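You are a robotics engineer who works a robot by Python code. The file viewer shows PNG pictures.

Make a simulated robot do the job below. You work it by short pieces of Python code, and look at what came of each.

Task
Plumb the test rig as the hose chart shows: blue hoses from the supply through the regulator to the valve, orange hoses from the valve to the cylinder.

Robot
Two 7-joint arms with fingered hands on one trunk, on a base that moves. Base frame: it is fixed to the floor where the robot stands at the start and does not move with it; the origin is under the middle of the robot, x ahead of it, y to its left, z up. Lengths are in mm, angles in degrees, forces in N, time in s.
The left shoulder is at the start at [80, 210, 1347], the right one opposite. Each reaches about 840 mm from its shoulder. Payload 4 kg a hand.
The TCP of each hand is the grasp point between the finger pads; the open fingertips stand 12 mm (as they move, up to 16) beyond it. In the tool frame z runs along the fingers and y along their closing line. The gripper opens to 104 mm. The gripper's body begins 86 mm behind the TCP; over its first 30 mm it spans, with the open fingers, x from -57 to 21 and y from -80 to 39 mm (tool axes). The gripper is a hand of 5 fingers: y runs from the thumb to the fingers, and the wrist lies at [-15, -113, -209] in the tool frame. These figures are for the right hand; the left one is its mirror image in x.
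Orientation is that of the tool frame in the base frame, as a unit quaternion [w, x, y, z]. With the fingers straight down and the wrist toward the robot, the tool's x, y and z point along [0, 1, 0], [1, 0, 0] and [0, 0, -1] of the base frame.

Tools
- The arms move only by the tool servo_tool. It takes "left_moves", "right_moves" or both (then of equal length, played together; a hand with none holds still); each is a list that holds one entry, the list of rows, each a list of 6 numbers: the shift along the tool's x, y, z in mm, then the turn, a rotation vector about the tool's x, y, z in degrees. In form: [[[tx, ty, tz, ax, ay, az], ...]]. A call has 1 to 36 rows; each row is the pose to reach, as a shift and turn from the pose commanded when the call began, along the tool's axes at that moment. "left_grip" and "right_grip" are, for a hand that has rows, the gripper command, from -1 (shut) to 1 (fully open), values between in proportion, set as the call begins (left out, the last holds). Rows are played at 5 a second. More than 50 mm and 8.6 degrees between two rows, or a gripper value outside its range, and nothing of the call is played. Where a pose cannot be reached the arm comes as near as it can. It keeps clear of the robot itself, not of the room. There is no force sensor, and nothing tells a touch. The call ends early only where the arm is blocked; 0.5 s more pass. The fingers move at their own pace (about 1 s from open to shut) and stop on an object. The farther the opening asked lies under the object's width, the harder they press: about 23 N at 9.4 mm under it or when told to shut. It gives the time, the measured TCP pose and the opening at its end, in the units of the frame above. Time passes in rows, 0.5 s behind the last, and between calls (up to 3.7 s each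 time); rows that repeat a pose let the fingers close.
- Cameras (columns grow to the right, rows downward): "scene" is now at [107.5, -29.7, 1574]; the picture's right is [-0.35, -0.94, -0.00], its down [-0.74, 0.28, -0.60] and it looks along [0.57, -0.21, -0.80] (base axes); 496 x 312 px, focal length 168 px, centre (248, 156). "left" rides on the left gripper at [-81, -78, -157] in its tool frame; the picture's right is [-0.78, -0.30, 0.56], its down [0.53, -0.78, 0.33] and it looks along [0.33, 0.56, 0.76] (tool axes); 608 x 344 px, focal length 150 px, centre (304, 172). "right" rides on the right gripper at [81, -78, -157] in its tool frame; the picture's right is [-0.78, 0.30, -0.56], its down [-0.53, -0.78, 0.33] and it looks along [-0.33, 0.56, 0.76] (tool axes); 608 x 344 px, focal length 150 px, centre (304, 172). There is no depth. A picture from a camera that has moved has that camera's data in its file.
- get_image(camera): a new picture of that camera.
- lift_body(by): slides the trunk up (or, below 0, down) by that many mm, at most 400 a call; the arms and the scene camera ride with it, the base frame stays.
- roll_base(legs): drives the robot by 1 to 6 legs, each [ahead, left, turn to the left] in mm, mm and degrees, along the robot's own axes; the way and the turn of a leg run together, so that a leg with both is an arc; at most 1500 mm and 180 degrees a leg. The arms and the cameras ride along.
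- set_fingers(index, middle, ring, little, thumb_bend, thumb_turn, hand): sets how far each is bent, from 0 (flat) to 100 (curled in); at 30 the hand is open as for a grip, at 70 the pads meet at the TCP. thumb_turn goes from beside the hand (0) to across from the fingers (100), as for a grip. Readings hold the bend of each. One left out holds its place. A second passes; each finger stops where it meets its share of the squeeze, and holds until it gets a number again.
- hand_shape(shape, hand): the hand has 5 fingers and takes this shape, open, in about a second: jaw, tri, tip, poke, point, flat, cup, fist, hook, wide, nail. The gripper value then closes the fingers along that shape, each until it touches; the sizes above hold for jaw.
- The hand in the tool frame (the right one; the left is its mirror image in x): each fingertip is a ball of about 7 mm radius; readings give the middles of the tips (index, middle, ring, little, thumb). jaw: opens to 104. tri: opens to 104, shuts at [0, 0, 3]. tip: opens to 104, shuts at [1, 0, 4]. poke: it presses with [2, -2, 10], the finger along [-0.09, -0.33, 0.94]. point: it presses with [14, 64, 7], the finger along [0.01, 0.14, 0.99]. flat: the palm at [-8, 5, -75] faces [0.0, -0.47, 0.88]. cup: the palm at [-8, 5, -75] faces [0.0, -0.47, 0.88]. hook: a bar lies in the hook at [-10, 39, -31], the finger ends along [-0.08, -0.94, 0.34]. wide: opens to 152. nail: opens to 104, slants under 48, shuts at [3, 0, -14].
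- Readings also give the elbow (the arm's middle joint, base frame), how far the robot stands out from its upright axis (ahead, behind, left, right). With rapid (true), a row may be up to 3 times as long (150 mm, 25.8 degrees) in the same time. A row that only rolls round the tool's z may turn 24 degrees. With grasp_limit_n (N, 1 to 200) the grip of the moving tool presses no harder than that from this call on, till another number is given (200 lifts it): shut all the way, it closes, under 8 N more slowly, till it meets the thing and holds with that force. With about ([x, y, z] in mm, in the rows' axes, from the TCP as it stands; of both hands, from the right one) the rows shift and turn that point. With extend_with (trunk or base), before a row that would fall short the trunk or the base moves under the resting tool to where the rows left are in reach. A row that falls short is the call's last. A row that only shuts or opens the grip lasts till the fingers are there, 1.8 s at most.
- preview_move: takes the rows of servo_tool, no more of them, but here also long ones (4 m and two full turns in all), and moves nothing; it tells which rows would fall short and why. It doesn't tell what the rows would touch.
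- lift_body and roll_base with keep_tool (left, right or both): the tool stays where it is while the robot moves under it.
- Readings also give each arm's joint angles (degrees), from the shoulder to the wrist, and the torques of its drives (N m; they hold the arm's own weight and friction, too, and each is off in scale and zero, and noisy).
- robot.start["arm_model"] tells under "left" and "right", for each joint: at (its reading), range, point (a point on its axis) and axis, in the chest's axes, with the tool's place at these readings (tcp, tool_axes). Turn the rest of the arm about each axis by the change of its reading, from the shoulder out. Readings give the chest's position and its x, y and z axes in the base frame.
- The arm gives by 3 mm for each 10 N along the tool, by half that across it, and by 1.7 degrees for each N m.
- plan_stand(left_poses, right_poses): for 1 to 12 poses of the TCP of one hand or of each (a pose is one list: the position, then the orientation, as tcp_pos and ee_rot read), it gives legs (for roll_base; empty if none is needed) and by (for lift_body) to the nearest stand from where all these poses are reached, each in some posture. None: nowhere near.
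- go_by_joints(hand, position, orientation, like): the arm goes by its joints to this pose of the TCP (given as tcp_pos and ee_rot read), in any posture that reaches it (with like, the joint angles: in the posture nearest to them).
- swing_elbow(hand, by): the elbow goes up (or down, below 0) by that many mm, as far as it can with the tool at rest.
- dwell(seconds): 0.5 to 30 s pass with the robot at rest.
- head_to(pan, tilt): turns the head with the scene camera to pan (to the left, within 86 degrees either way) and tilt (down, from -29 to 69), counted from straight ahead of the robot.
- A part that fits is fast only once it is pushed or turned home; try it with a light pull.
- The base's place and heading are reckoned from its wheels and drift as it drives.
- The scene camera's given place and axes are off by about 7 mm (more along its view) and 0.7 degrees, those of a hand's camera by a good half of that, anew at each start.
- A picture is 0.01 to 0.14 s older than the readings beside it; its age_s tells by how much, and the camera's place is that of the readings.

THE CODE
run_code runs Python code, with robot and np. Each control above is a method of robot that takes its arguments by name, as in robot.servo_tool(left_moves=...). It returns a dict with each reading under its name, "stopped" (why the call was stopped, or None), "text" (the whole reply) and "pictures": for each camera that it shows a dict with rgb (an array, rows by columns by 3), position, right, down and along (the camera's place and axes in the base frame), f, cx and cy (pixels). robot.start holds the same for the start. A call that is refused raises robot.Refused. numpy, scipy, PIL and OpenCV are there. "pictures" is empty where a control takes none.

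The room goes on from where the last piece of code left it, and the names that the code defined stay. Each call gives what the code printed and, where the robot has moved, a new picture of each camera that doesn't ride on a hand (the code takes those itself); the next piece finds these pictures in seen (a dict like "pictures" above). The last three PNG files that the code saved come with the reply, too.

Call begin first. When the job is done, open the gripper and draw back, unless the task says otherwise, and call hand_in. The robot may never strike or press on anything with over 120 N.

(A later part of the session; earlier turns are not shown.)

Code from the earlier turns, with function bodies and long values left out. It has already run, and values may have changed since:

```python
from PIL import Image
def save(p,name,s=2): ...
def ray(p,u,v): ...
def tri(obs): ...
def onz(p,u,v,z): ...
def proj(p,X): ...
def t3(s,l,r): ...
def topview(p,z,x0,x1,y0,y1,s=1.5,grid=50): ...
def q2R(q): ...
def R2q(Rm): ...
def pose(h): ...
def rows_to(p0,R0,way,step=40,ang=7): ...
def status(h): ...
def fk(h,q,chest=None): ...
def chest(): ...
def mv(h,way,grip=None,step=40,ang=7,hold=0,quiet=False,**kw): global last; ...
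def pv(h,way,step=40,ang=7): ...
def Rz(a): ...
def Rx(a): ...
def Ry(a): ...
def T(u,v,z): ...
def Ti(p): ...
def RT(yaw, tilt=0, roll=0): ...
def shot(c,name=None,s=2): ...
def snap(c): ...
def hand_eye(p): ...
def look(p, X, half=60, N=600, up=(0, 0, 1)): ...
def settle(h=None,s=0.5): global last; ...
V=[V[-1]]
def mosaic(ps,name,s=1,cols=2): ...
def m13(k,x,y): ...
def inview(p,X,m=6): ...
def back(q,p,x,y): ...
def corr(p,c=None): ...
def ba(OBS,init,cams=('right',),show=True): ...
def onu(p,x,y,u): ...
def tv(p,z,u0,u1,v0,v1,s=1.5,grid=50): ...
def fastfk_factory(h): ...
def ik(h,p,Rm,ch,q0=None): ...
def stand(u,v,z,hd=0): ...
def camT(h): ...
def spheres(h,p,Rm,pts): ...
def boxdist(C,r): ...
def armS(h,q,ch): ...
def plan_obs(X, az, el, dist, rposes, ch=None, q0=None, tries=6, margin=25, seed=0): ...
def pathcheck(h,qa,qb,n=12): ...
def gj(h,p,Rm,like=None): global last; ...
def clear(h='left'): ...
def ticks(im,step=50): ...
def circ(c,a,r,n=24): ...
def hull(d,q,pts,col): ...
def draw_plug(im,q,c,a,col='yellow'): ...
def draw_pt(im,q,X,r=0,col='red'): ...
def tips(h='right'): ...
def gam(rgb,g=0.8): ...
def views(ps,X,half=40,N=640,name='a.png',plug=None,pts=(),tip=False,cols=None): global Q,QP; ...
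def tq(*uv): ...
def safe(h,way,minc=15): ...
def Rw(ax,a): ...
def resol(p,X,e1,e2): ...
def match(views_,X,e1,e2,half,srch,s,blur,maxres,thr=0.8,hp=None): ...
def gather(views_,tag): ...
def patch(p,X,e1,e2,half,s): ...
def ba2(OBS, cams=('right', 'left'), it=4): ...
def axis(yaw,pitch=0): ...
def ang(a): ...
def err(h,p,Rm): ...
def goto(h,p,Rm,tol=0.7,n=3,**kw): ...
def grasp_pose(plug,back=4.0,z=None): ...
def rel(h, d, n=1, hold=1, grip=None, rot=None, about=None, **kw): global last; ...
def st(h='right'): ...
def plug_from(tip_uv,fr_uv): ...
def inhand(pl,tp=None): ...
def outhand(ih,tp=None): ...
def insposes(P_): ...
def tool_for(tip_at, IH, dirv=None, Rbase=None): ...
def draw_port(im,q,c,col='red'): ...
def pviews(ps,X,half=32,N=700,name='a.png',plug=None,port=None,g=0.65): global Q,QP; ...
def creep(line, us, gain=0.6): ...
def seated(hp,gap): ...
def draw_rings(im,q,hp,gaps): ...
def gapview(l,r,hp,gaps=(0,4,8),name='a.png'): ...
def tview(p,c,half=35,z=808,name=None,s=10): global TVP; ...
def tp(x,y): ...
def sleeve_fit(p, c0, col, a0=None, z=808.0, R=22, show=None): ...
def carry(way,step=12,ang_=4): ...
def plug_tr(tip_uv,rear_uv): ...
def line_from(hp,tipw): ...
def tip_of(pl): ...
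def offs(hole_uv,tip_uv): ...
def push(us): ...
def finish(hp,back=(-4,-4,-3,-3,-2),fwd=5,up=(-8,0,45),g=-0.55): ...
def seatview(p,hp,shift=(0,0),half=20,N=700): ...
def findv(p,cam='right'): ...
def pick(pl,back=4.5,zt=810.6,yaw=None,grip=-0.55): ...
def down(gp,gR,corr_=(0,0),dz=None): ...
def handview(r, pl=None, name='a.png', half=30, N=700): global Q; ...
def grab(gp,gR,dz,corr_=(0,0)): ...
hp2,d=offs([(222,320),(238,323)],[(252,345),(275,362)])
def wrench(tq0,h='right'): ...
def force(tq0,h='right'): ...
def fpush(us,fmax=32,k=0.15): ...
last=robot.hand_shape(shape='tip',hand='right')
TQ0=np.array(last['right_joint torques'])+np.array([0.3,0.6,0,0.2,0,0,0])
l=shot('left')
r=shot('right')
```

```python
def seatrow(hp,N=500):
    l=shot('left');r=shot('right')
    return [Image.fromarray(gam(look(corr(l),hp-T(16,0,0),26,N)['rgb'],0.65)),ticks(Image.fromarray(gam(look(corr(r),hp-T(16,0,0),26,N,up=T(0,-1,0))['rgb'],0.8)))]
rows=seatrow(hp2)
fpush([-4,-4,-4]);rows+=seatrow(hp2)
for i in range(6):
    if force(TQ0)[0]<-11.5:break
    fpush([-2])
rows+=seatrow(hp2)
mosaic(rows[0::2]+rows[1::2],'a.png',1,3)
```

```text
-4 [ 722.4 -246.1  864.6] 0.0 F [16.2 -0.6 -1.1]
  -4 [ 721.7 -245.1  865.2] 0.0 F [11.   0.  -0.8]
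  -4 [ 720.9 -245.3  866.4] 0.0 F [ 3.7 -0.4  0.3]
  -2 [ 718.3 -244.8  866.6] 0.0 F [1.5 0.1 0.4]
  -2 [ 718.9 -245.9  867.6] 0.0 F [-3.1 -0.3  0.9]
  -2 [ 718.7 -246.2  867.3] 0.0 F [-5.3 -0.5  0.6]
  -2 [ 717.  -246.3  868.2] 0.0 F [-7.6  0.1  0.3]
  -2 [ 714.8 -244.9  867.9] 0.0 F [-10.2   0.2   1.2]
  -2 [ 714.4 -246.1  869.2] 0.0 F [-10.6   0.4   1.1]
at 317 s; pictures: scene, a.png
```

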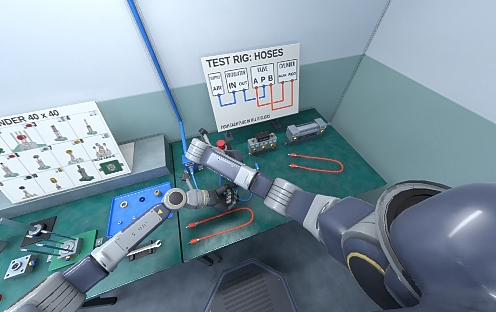

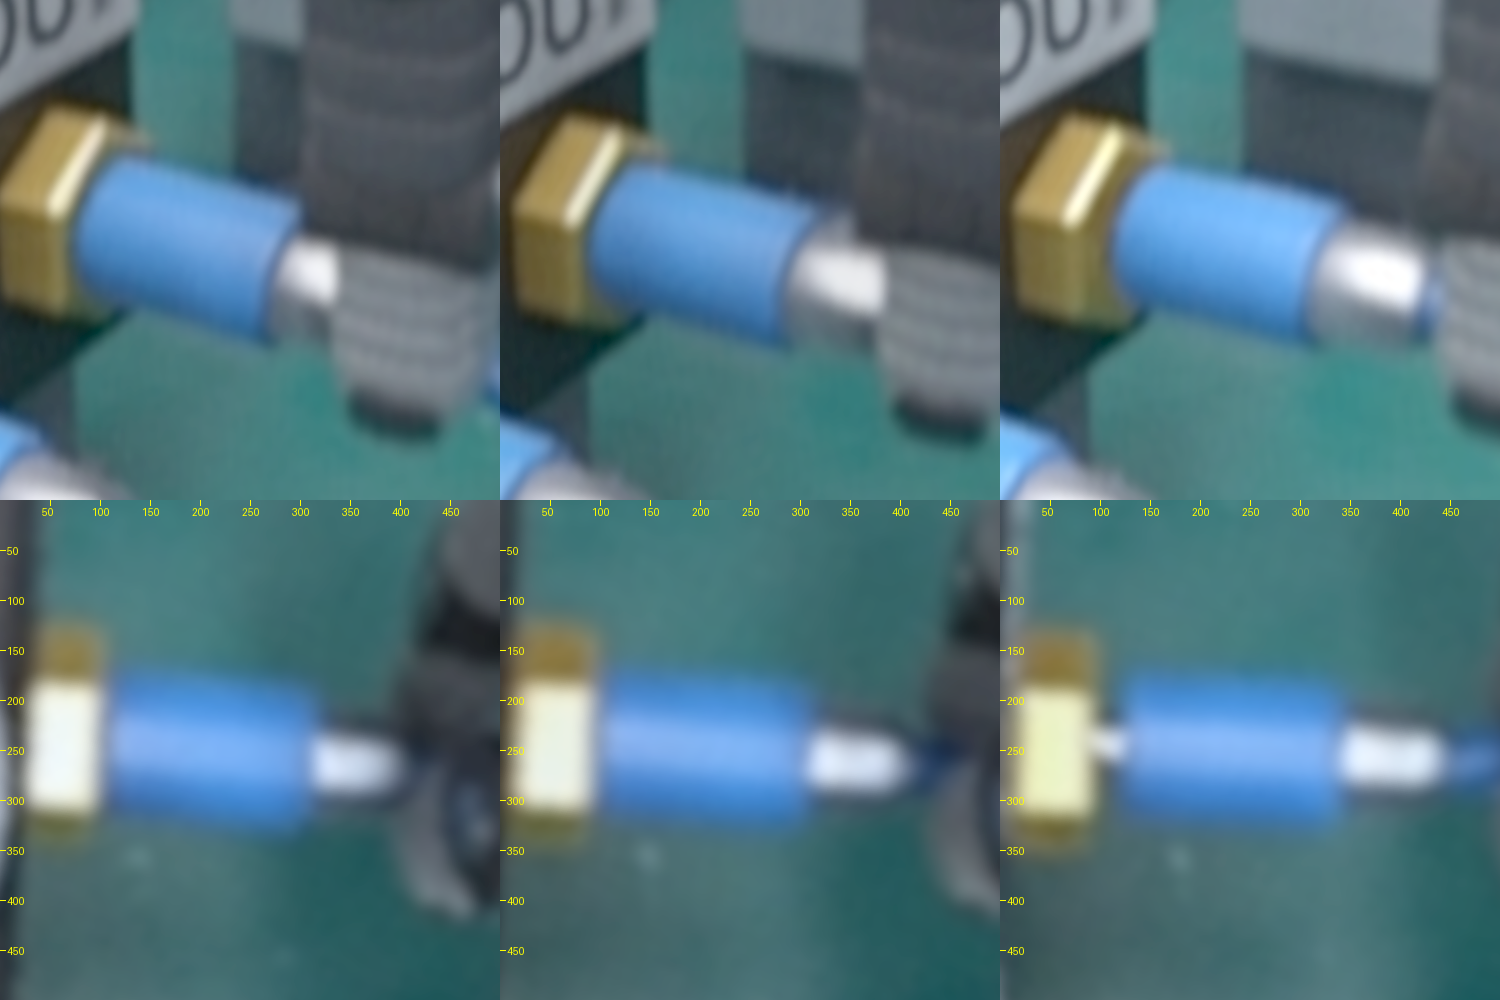

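```python
rows=[]
for i in range(3):
    fpush([-1.5]);rows+=seatrow(hp2)
    if force(TQ0)[0]<-15:break
n=len(rows)//2;mosaic(rows[0::2]+rows[1::2],'a.png',1,n)
```

```text
-1.5 [ 707.9 -243.6  868.1] 0.0 F [-0.4 -0.1 -0.6]
  -1.5 [ 706.1 -244.7  867.7] 0.0 F [ 0.3 -0.3 -0.2]
  -1.5 [ 703.8 -244.2  867. ] 0.0 F [ 0.7 -0.7 -1.3]
at 319 s; pictures: scene, a.png
```

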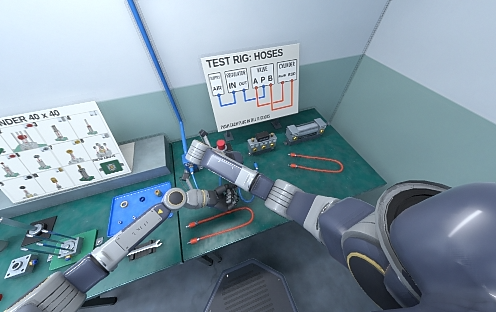

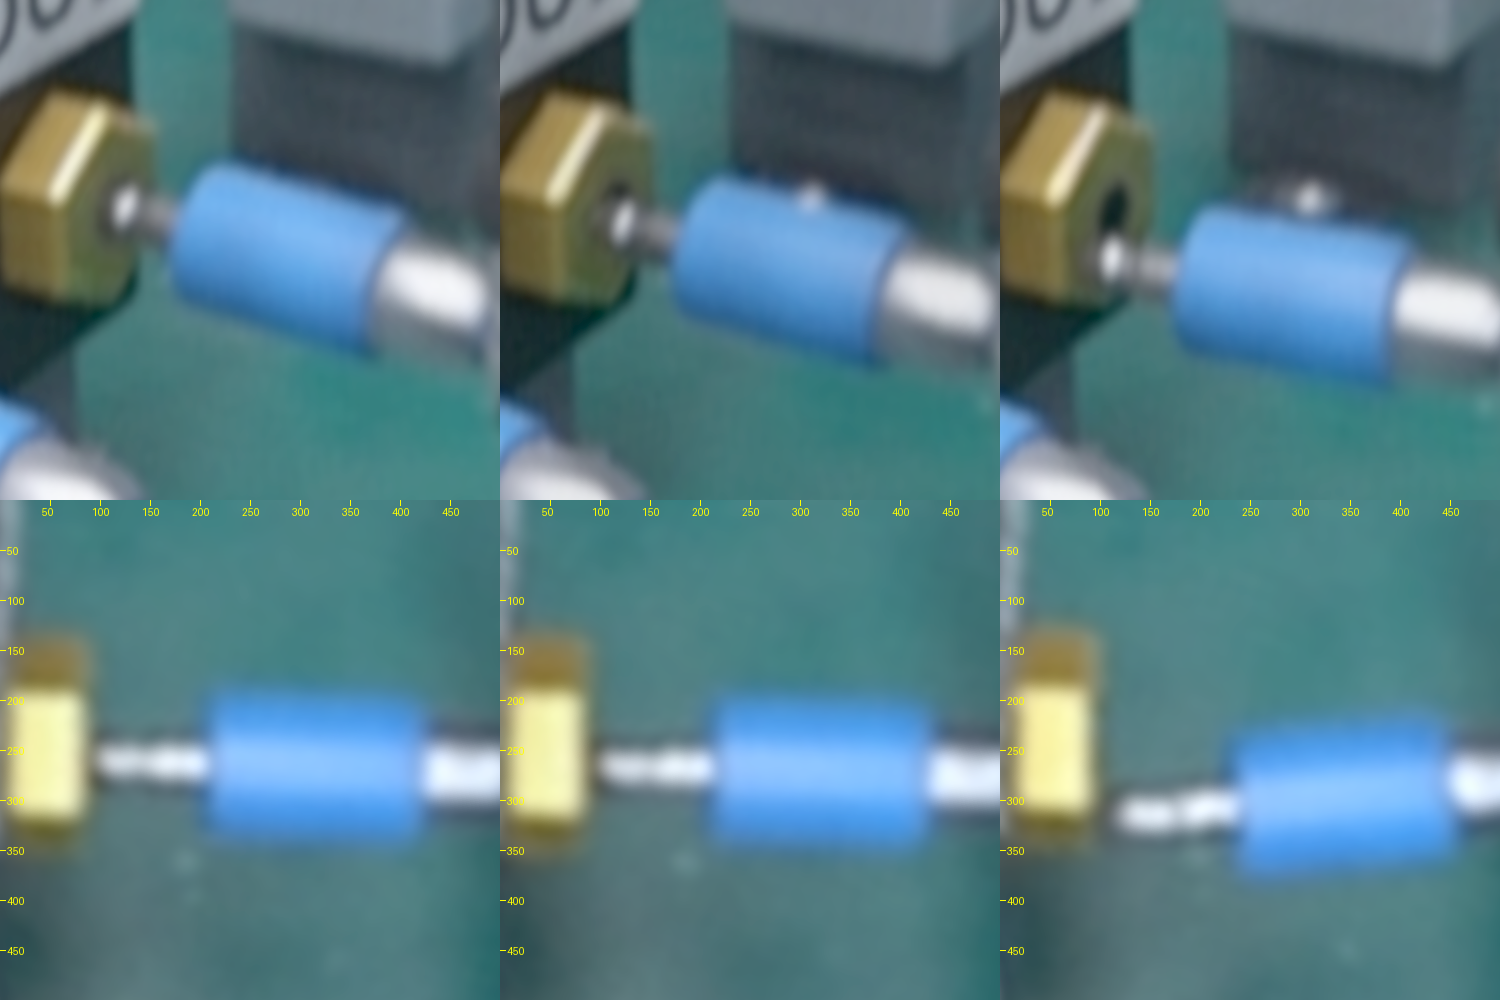

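```python
rel('right',(-3,0,0));settle();st()
l=shot('left');r=shot('right');pviews([l,r],hp2-T(24,0,0),36,port=hp2)
```

```text
right t 320.4 [ 700.8 -243.3  867. ] x-axis (-0.1, 10.1) open 0.0 tips [[1.7, 6.8, 4.6], [-8.4, -1.6, -59.0], [-0.2, -8.7, 4.4]] tq [-0.05, 10.21, 1.04, 4.39, -0.71, -0.27, 0.02]
at 320 s; pictures: scene, a.png
```

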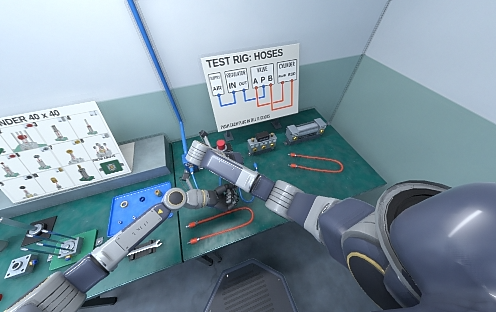

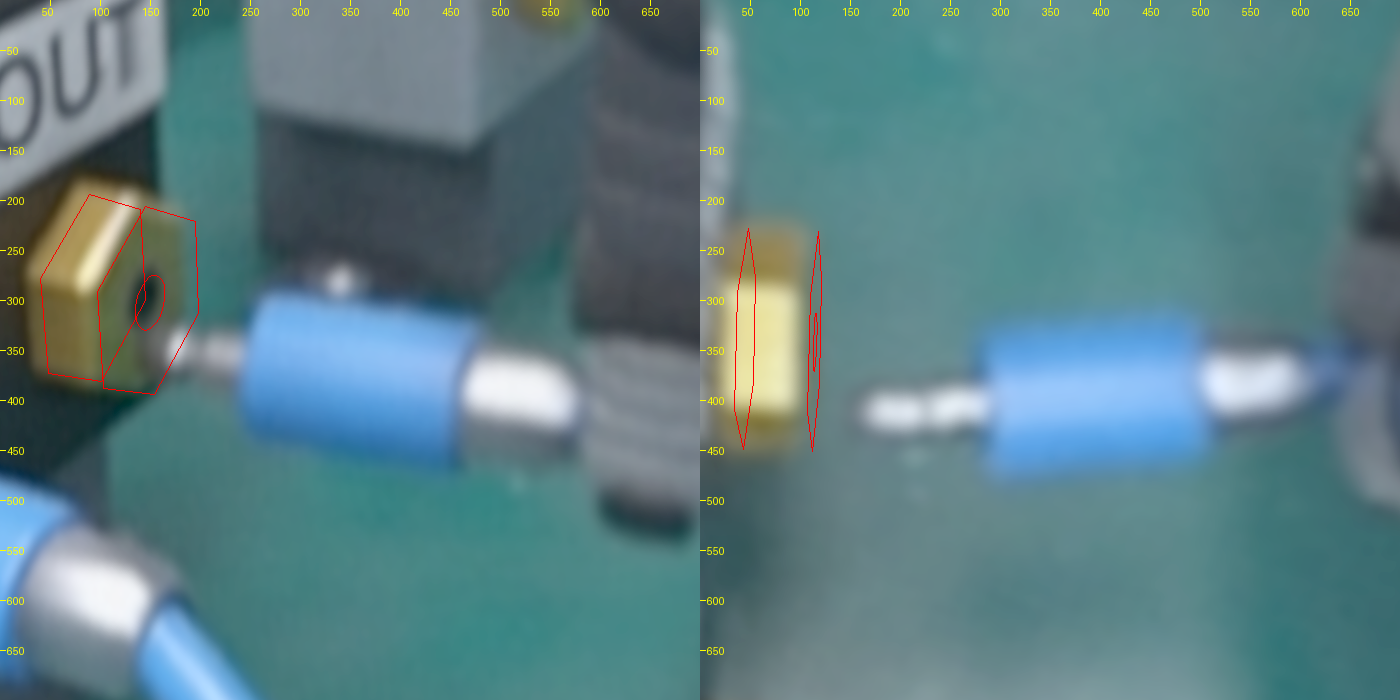

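```python
hp,e=tq((143,295),(103,338));print('hole',Ti(hp),e)
pl=plug_tr([(148,348),(158,412)],[(478,397),(508,385)])
def align(pl,hp,stand=4,h='right'):
    a=pl[1];rv=np.cross(a,axis(0));rv=np.degrees(Ti(rv));d=Ti(hp-tip_of(pl));print('rot',rv,'off',d)
    rel('right',(d[0]-stand,d[1],d[2]),n=4,rot=rv,about=tip_of(pl));settle()
align(pl,hp,5)
l=shot('left');r=shot('right');pviews([l,r],hp-T(20,0,0),30)
```

```text
hole [ 764.2 -245.9  862.1] [0.1, 0.1]
tip [ 758.7 -238.3  860.6] [0.3, 0.3] rear [ 723.  -242.   861.9] [0.2, 0.2] len 35.9 ang (5.9, -2.0)
rot [-0.  -2.  -5.9] off [ 5.6 -7.6  1.4]
at 322 s; pictures: scene, a.png
```

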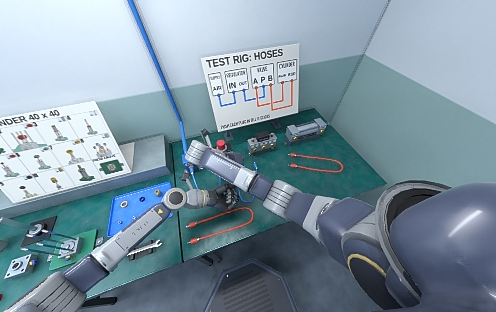

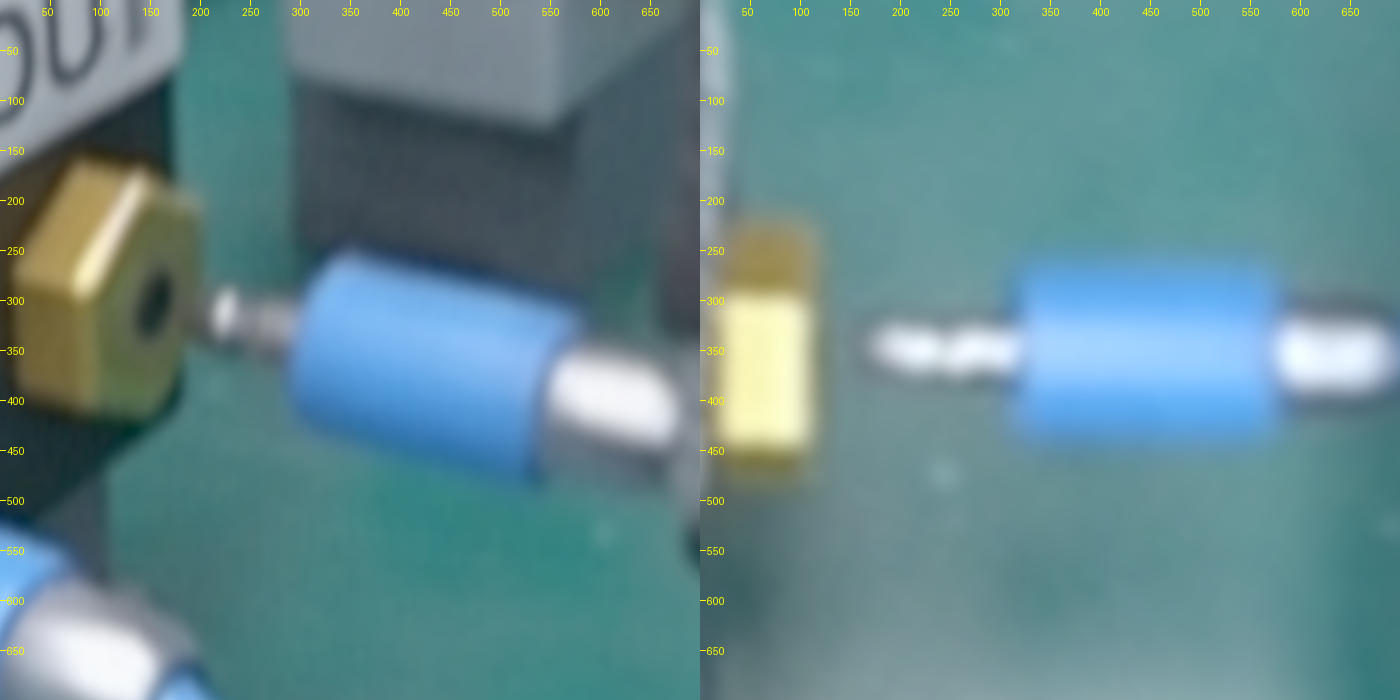

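```python
from scipy import ndimage as ndi
def gapm(p,hp,col='b',dbg=False):
    pc=corr(p);X0=hp-T(10,0,0);a=X0-pc['position'];up=np.cross(a,axis(0));q=look(pc,X0,32,320,up=up/np.linalg.norm(up))
    rgb=q['rgb'].astype(float);R_,G_,B_=rgb[...,0],rgb[...,1],rgb[...,2]
    band=slice(160-22,160+22)
    if col=='b': s=(B_-G_)[band].mean(0)
    else: s=(R_-G_)[band].mean(0)
    y=np.maximum(0,np.minimum(R_,G_)-B_*0.5)[band].mean(0)
    xs=np.arange(320)+.5;sgn=1 if proj(q,hp)[0]<160 else -1
    if sgn<0:s=s[::-1];y=y[::-1]
    def edge(f,lo,hi,rising):
        g=np.gradient(ndi.gaussian_filter1d(f,2));g=g if rising else -g;i=lo+np.argmax(g[lo:hi]);w=np.maximum(g[i-8:i+9],0)**2;return (w*xs[i-8:i+9]).sum()/w.sum()
    eh=edge(y,90,130,False);er=edge(s,200,311,False)
    def u(x):
        o,d=ray(q,x if sgn>0 else 320-x,160);return Ti(o+d*(np.linalg.norm(a)-7)/ (d@q['along']))[0]
    if dbg:return q,eh,er
    return round(float(u(eh)-u(er)-22),2)
_,d=offs([(153,305),(118,355)],[(186,305),(165,345)])
HOUT=hp.copy()
push([(1,d[1],d[2])]);TQ0=np.array(last['right_joint torques'])+np.array([0,0.3,0,0,0,0,0])
def logpush(us,hp,col='b',fmax=32):
    for du in us:
        F=force(TQ0)
        if du>0 and F[0]>fmax: print('force limit');break
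        lat=np.clip(-0.15*F[1:],-0.5,0.5) if abs(F[0])>3 else (0,0)
        rel('right',(du,lat[0],lat[1]),hold=0);F=force(TQ0);r=shot('right');V.pop()
        print(' ',du,Ti(pose('right')[0]),'F',F,'gap',gapm(r,hp,col))
        if last['stopped']:break
logpush([3,3,2,2,2],hp)
l=shot('left');r=shot('right');pviews([l,r],hp-T(24,0,0),34)
```

```text
hole [ 763.8 -245.   862.1] [0.2, 0.2] tip [ 760.2 -245.5  862.9] [0.2, 0.2] offset [ 3.7  0.4 -0.8]
  [ 703.9 -247.7  865.3] 0.0 [-0.5 10.7  0.9  4.3 -0.7 -0.2  0.1]
  3 [ 706.2 -247.8  866.4] F [-0.2  0.1 -0.1] gap 12.21
  3 [ 707.6 -246.7  863.8] F [ 0.6 -0.   0.2] gap 11.0
  2 [ 709.2 -246.5  865.2] F [ 3.  -0.  -0.4] gap 9.92
  2 [ 710.2 -247.   865. ] F [ 5.1  0.  -0.2] gap 8.57
  2 [ 712.3 -246.5  866.1] F [4.7 0.1 0.7] gap 6.13
at 325 s; pictures: scene, a.png
```

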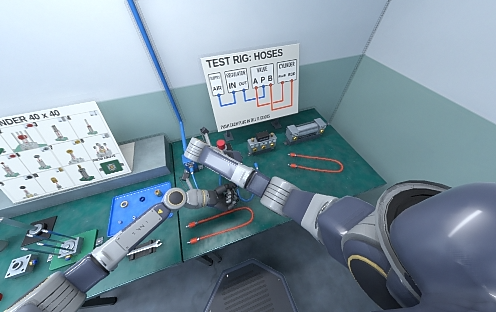

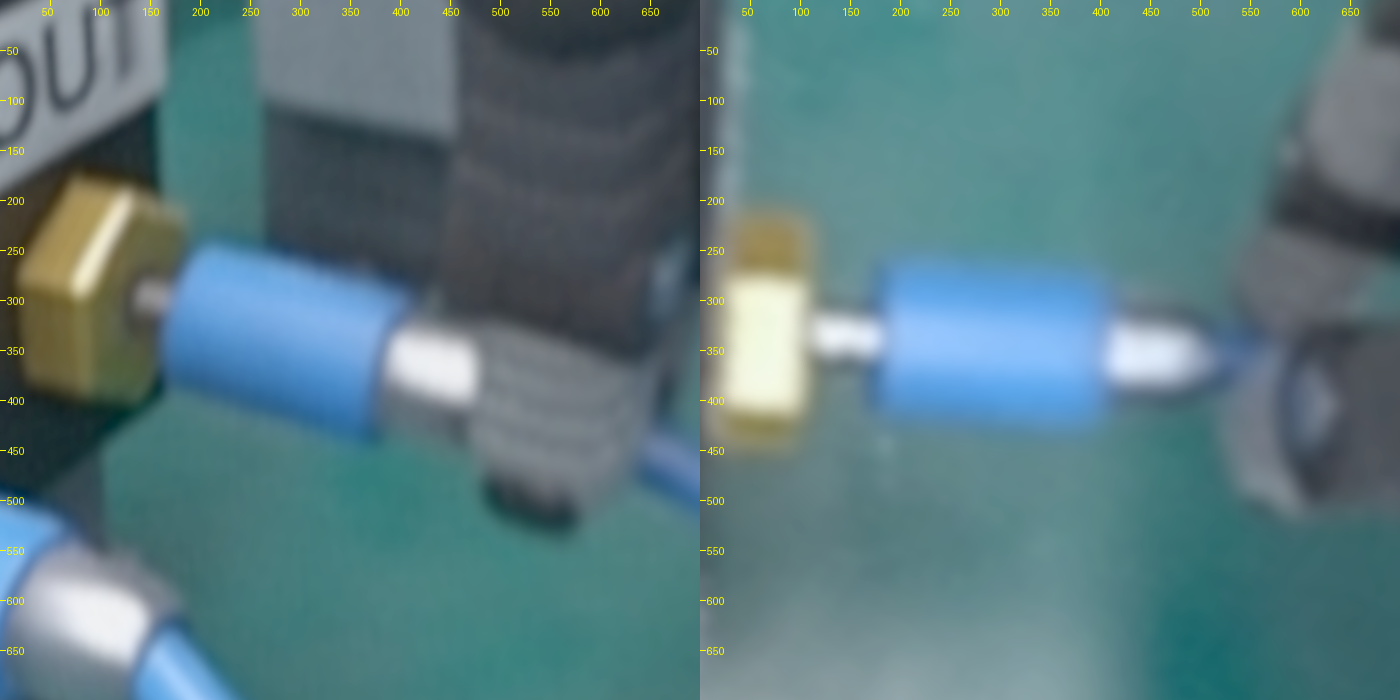

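```python
logpush([1.2]*14,hp,fmax=18)
l=shot('left');r=shot('right');pviews([l,r],hp-T(24,0,0),34)
```

```text
1.2 [ 712.6 -246.7  866.2] F [ 6.2 -0.8  0.1] gap 5.87
  1.2 [ 713.4 -247.4  865.5] F [ 7.6 -0.9 -0.9] gap 5.68
  1.2 [ 715.7 -246.2  865.8] F [ 9.1 -0.1 -0.3] gap 5.12
  1.2 [ 715.9 -246.   865.5] F [ 9.9 -0.2 -0.5] gap 4.82
  1.2 [ 716.  -246.5  866.2] F [11.4 -0.5 -0.7] gap 3.74
  1.2 [ 716.5 -246.2  865.9] F [11.9 -0.5 -0.6] gap 3.74
  1.2 [ 717.  -246.5  866.1] F [13.2 -0.7 -0.9] gap 3.19
  1.2 [ 720.7 -245.9  865. ] F [11.  -0.5 -0.8] gap -0.35
  1.2 [ 720.8 -245.7  865.5] F [11.2 -0.6 -0.4] gap -0.32
  1.2 [ 721.2 -245.9  865.1] F [13.5 -0.6 -1.1] gap -0.59
  1.2 [ 721.8 -244.9  865.4] F [15.6 -1.3 -1.5] gap -0.78
  1.2 [ 721.8 -244.8  865.4] F [15.3 -1.4 -1.6] gap -0.55
  1.2 [ 722.4 -244.7  865.5] F [18.  -0.9 -1.1] gap -0.51
  1.2 [ 723.4 -246.3  865.6] F [19.2 -0.8 -1.2] gap -0.84
at 332 s; pictures: scene, a.png
```

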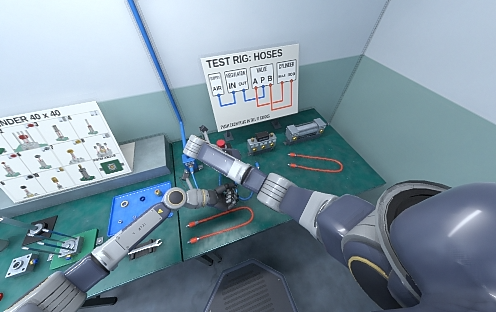

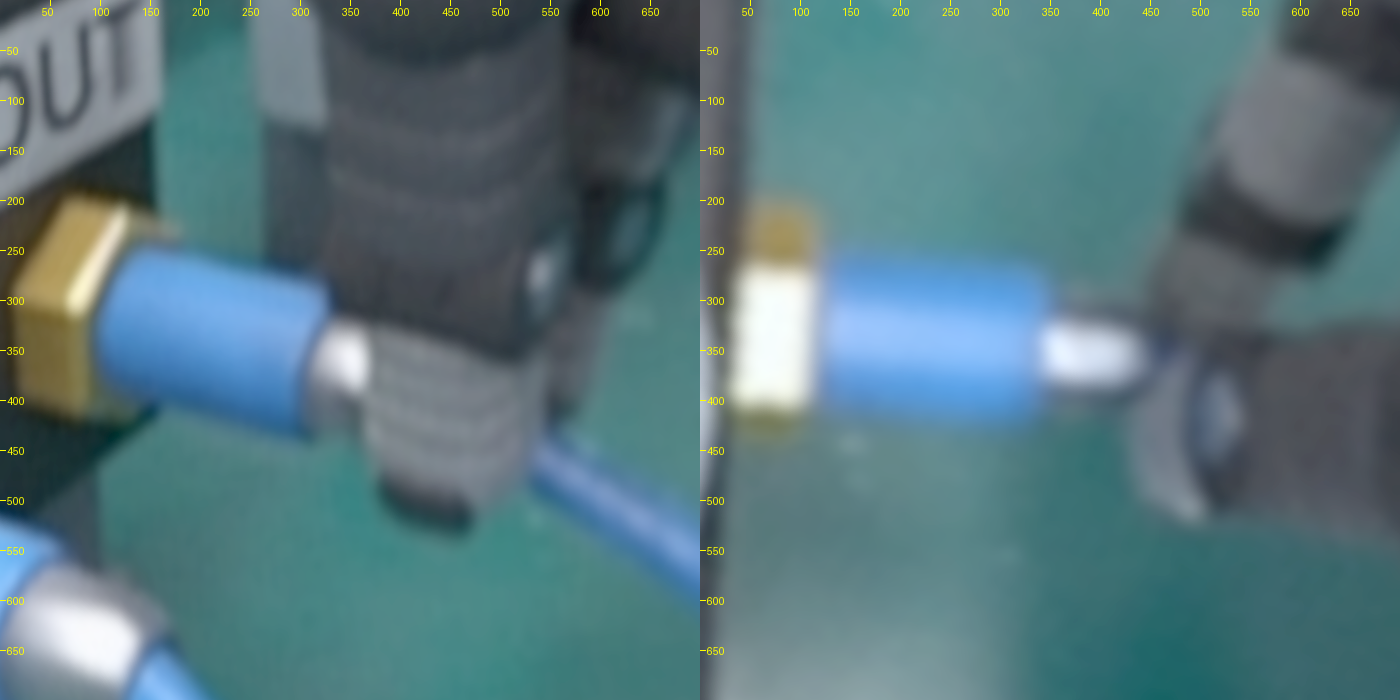

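```python
logpush([-4,-4,-3,-2.5,-2],hp)
F=force(TQ0);logpush([max(0,(3-F[0])/1.4)],hp)
rel('right',(0,0,0),hold=2,grip=-0.55);r=shot('right');print('gap released',gapm(r,hp))
rel('right',(-5,0,40),n=3);settle();r=shot('right','r.png');print('gap',gapm(r,hp),'IN',gapm(r,T(764,-194.5,861.8)))
l=shot('left');pviews([l,r],hp-T(24,0,0),34)
```

```text
-4 [ 722.7 -244.6  865.1] F [13.9 -0.7 -0.5] gap -0.57
  -4 [ 720.3 -244.4  867.2] F [ 6.8 -0.1  0.2] gap -0.39
  -3 [ 719.7 -245.1  866.1] F [ 3.6 -0.7  0.6] gap -0.47
  -2.5 [ 718.5 -244.4  866.4] F [ 1.2 -0.2 -0.2] gap -0.54
  -2 [ 718.8 -245.1  867.1] F [-2.4  0.2  1.2] gap -0.52
  3.857214288887555 [ 719.2 -243.8  866.8] F [1.5 0.2 0.3] gap -0.5
gap released -0.27
gap 0.1 IN 0.78
at 338 s; pictures: scene, r.png, a.png
```

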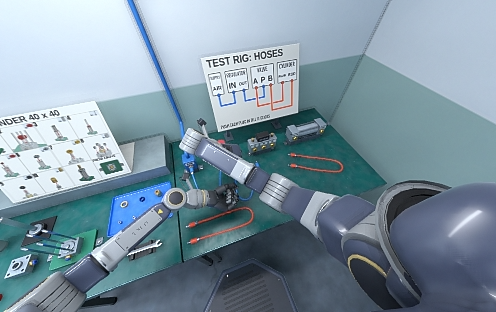

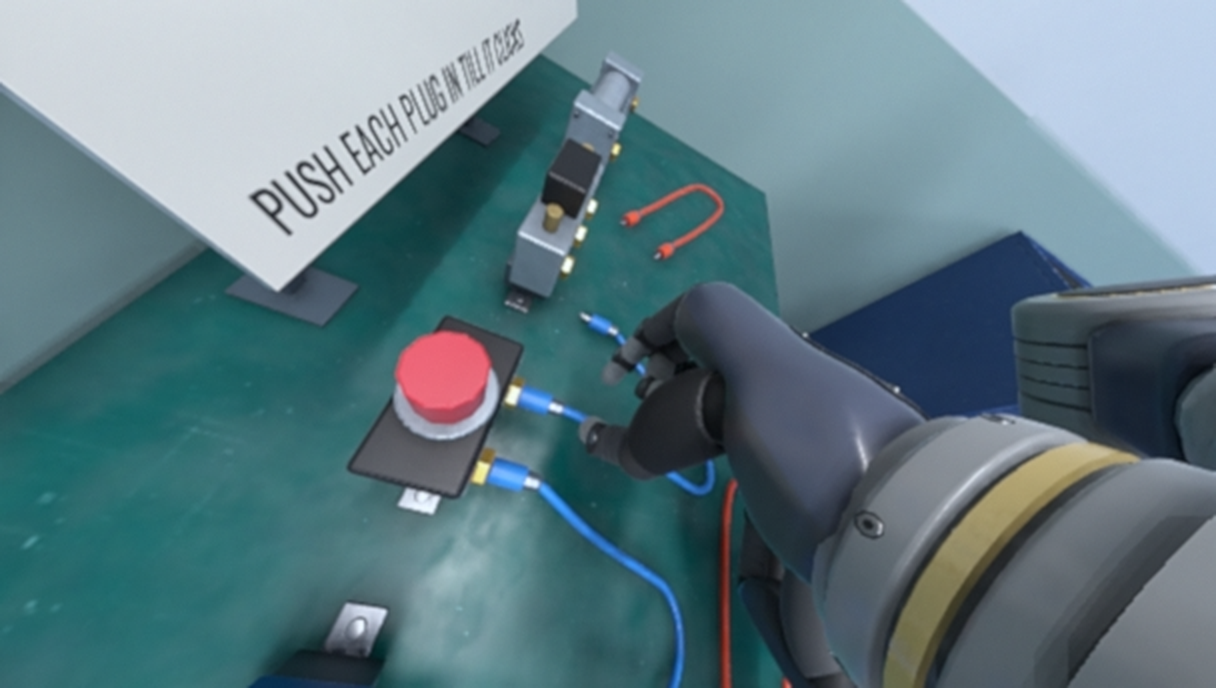

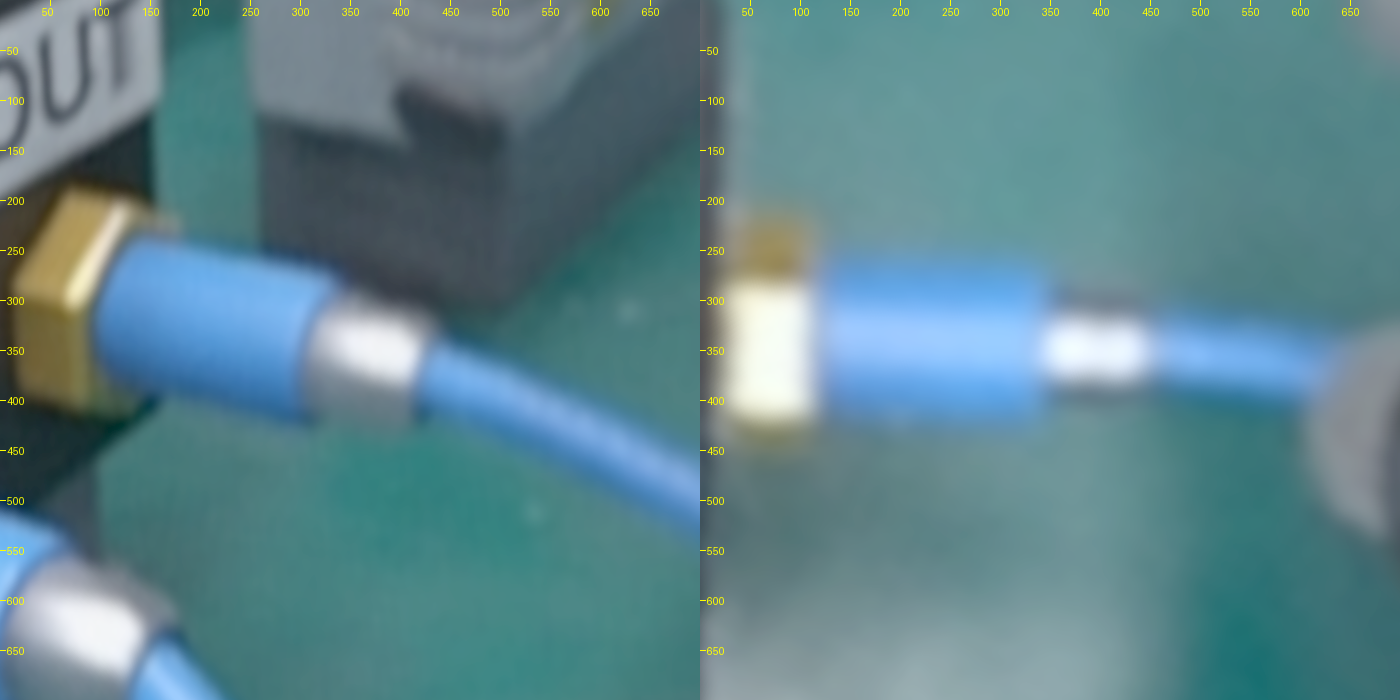

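```python
HIN=T(764,-194.8,861.8)
way=[(pose('left')[0]+T(-10,75,5),pose('left')[1])]
if safe('left',way): mv('left',way)
def pinch_pose(hp,gap=0.0,yaw=0): return hp-T(gap+22+11+9.5,0,-2.3),RT(yaw,10)
p_,R_=pinch_pose(HIN,0.5)
print(safe('right',[(p_+[0,0,45],R_)],0));pv('right',[(p_+[0,0,45],R_),(p_,R_),(p_+T(15,0,0),R_)])
mv('right',[(p_+[0,0,42],R_)],step=20)
mv('right',[(p_+[0,0,15],R_)],step=10,quiet=True)
goto('right',p_+T(0,1,0),R_,tol=1.2,n=2,step=6);st()
l=shot('left');r=shot('right');pviews([l,r],HIN-T(30,0,0),40,port=HIN);print(gapm(r,HIN))
```

```text
safe? [25.3 69.4  0. ] rows 2 q [  58.    43.9 -106.6   88.   -74.3   47.5  -72.1]
left t 338.9 tcp [582.1 -85.7 915.9] open 96.2 J [  58.8   43.4 -106.    88.   -74.9   48.7  -72.3] elb [289.0, 306.4, 1053.2] stop None
safe? [15.8 79.4  0. ] rows 2 q [ -23.8   48.8  -17.6   50.4  -23.7 -110.9  121.3]
True
every row is in reach
right fingertips at the last pose, as now bent (base frame): [[758.0, -109.0, 859.0], [738.0, -89.0, 907.0], [720.0, -88.0, 912.0], [708.0, -89.0, 917.0], [753.0, -71.0, 860.0]]
right t 340.6 tcp [739.8 -93.1 903.4] open 23.3 J [ -16.7   50.9  -35.8   50.6   -8.  -112.4  128.7] elb [495.6, -227.2, 1064.4] stop None
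right at [ 720.1 -194.5  864.6] err [-0.9 -0.7  0.5] [ 0.2  0.4 -0.3] it 2 open 23.3
right t 344.0 [ 720.1 -194.5  864.6] x-axis (-0.3, 9.6) open 23.3 tips [[0.0, 20.0, 4.0], [-8.0, -4.0, -47.2], [0.7, -19.5, 2.5]] tq [0.1, 11.23, 0.7, 4.37, -0.7, -0.33, 0.02]
0.09
at 344 s; pictures: scene, a.png
```

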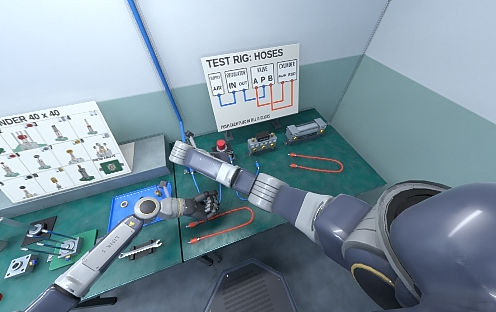

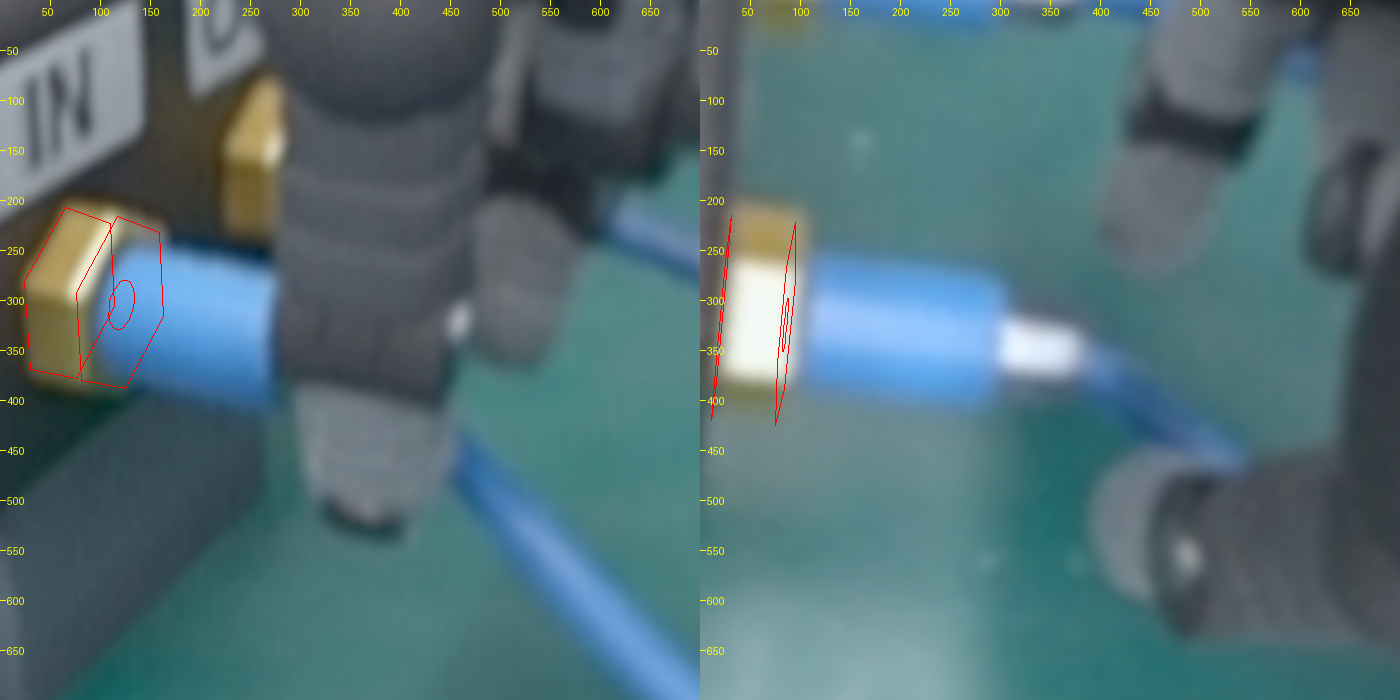

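```python
rel('right',(0.5,1.2,-3),n=2)
TQ0=np.array(last['right_joint torques'])+np.array([0.2,0.6,0,0.2,0,0,0])
rel('right',(0,0,0),hold=3,grip=-0.97);st();print(force(TQ0))
logpush([2,2,2,2,2,2],HIN,fmax=13)
l=shot('left');r=shot('right');pviews([l,r],HIN-T(30,0,0),40,name='b.png')
F=force(TQ0);logpush([-(F[0]-2)/1.5/2]*2,HIN)
rel('right',(0,0,0),hold=2,grip=-0.55);r=shot('right');print('gap released',gapm(r,HIN))
rel('right',(-5,0,40),n=3);settle();r=shot('right');print('OUT',gapm(r,HOUT),'IN',gapm(r,HIN))
l=shot('left');pviews([l,r],HIN-T(24,0,0),34)
```

```text
right t 346.8 [ 722.4 -194.3  861.5] x-axis (-0.5, 9.7) open 0.1 tips [[1.5, 7.0, 5.4], [-8.4, -2.9, -53.3], [-0.4, -8.7, 3.9]] tq [-1.43, 10.45, 0.6, 4.45, -0.1, 0.04, -0.08]
[-0.1  1.9 -3.3]
  2 [ 722.1 -194.5  860.4] F [ 2.8  1.4 -3.6] gap -0.13
  2 [ 722.9 -195.1  861.4] F [ 4.9  1.1 -3.7] gap -0.4
  2 [ 723.8 -195.7  860.8] F [ 8.5  0.9 -3.2] gap -0.41
  2 [ 725.5 -193.7  861.2] F [11.5  0.5 -3.3] gap -0.75
  2 [ 725.6 -195.   860.1] F [14.7  0.2 -3.2] gap -0.44
force limit
  -4.221184446975075 [ 724.2 -194.   861.2] F [ 7.2 -0.1 -1.2] gap -0.55
  -4.221184446975075 [ 722.4 -194.5  861.7] F [ 1.7  0.7 -1.8] gap -0.53
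gap released -0.43
OUT -0.08 IN 0.3
at 353 s; pictures: scene, b.png, a.png
```

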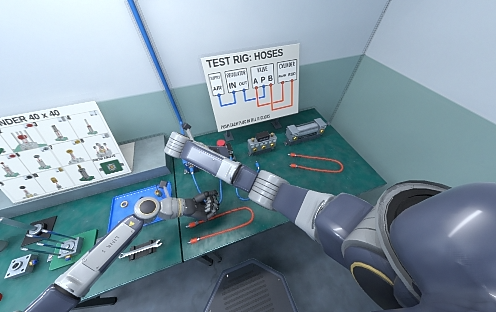

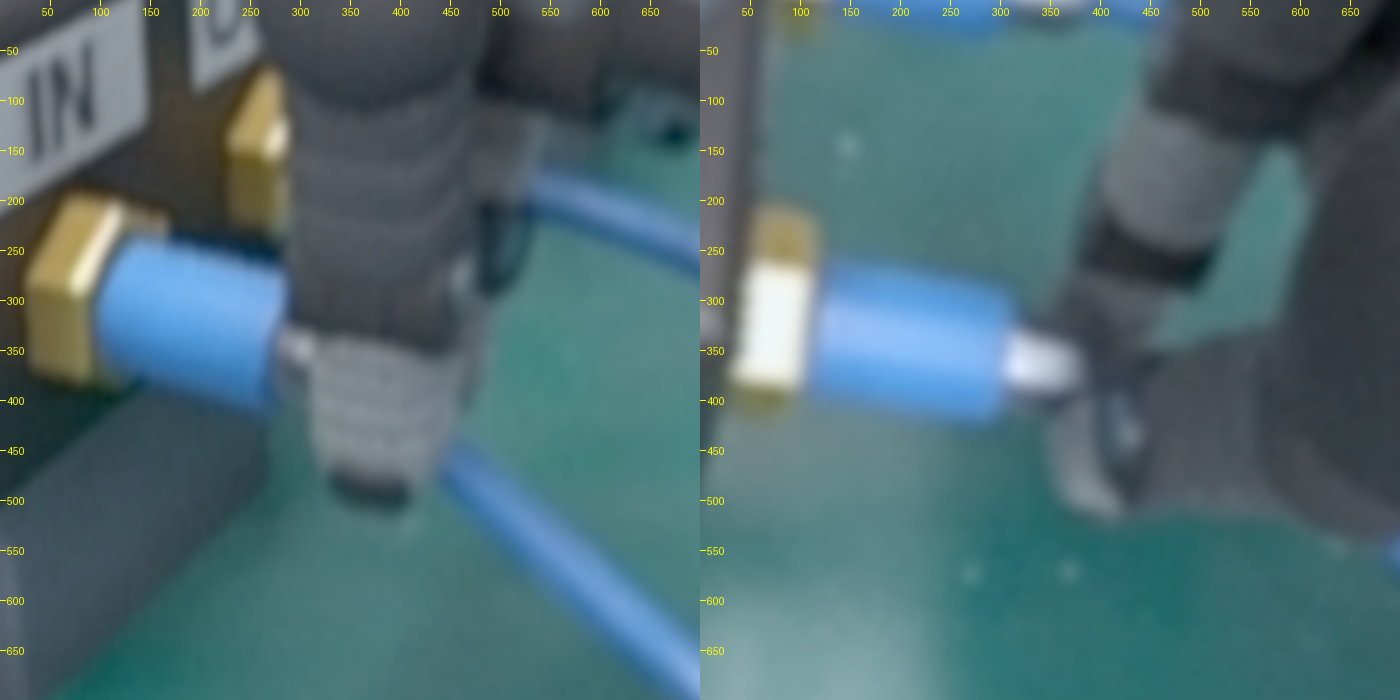

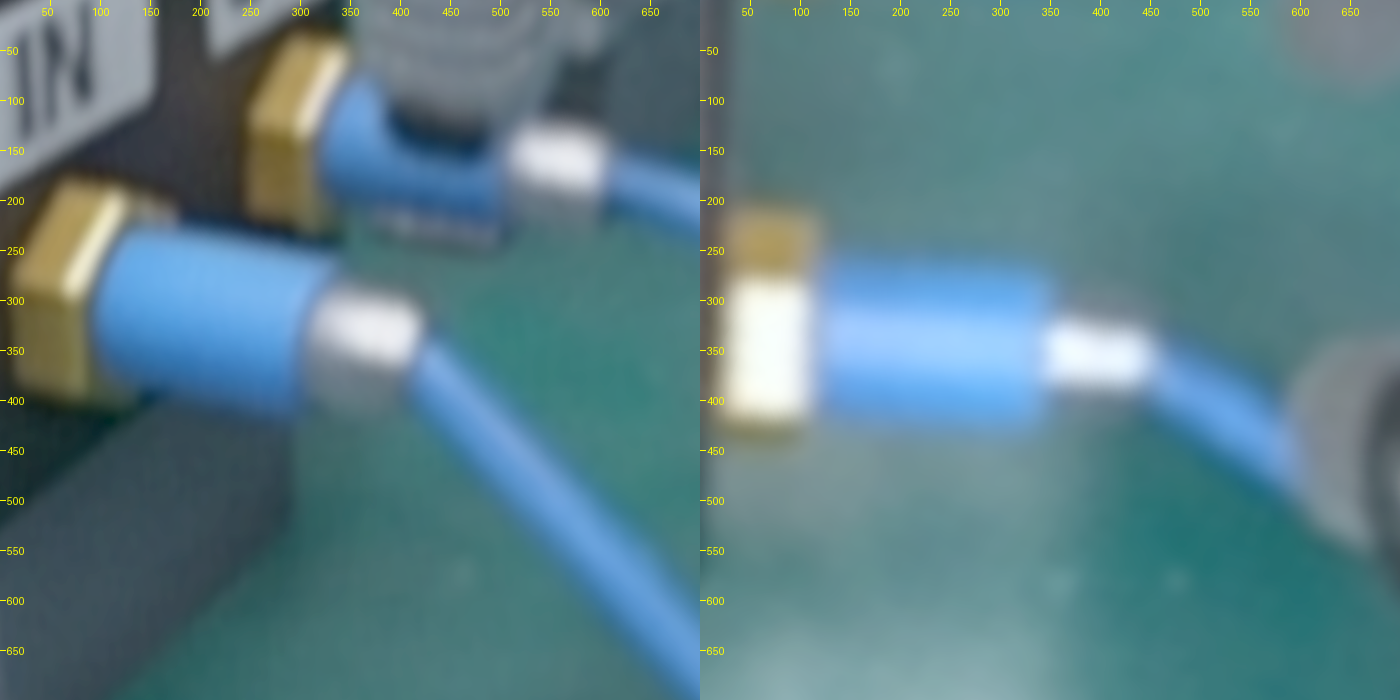

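```python
mv('right',[(T(690,-290,915),RT(5,8)),(T(680,-360,890),RT(10,8))],step=25)
last=robot.hand_shape(shape='tri',hand='right')
rel('right',(0,0,0),hold=2,grip=-0.5);settle()
r=shot('right','r.png');tv(corr(r),808,520,820,-450,-150,2.5).save('a.png')
```

```text
right t 355.7 tcp [ 722.6 -262.6  889.9] open 23.1 J [  10.8   27.5  -34.6   83.8  -23.6 -105.6   96.9] elb [410.0, -327.3, 994.1] stop None
at 359 s; pictures: scene, r.png, a.png
```

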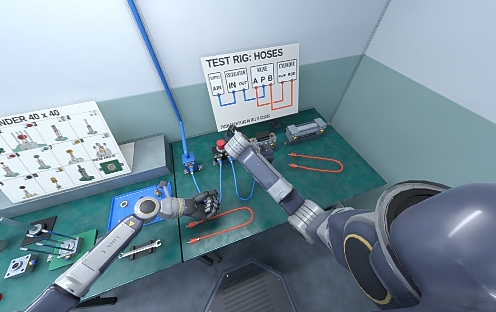

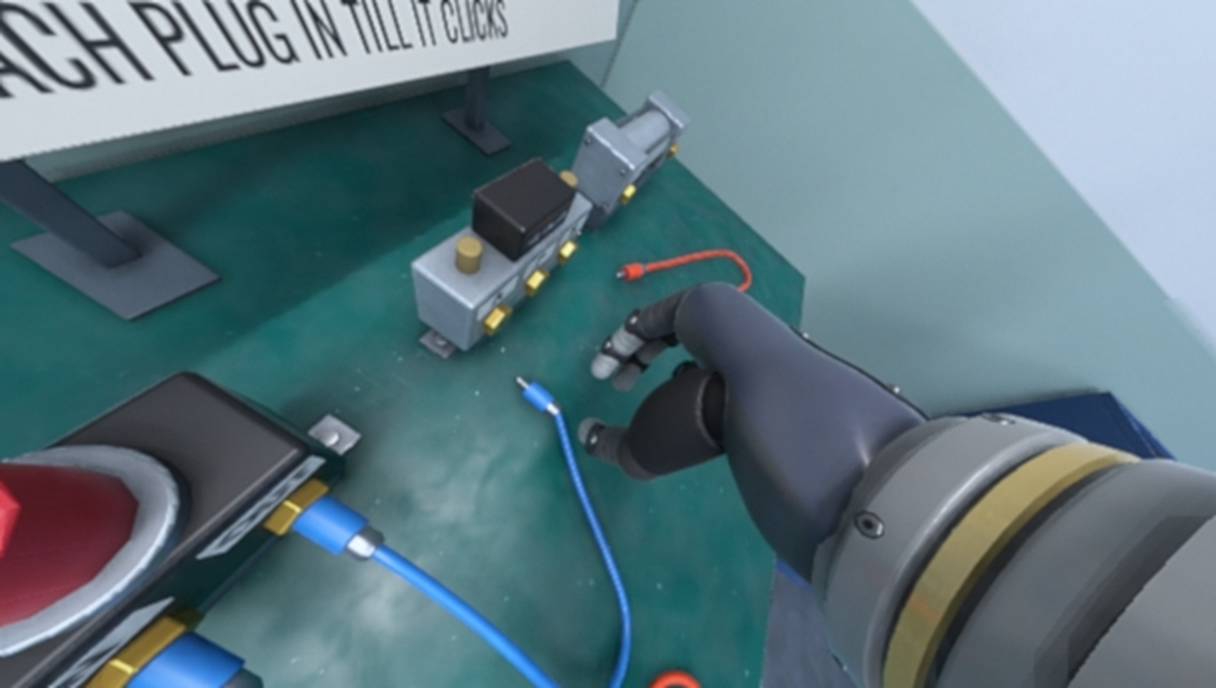

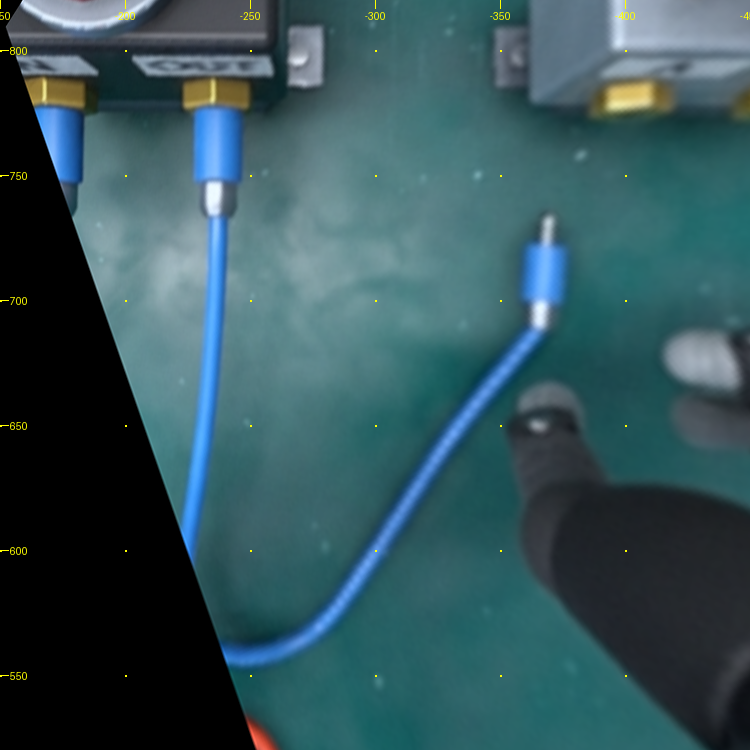

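```python
TILT=5
pl_b=sleeve_fit(r,T(711,-368,808),'b',-4)
gp,gR=pick(pl_b,back=3.5);r=shot('right');handview(r,pl_b);print(inhand(pl_b)[0],inhand(pl_b)[1]*100)
```

```text
plug [ 711.  -367.5  808. ] yaw -4.2
   (array([ 0.4, -0.5,  8.5]), array([-0.1,  0.1,  0.3])) [ 0.5  9.4  0.4  5.1 -0.8 -0.2 -0. ]
   (array([-0.7, -0.7,  4.6]), array([-0.2,  0.1,  0.3])) [-0.5  9.3  0.5  4.8 -0.8 -0.1  0.1]
[ 3.5 -0.7  7.5] [99.6  0.6  8.6]
at 363 s; pictures: scene, a.png
```

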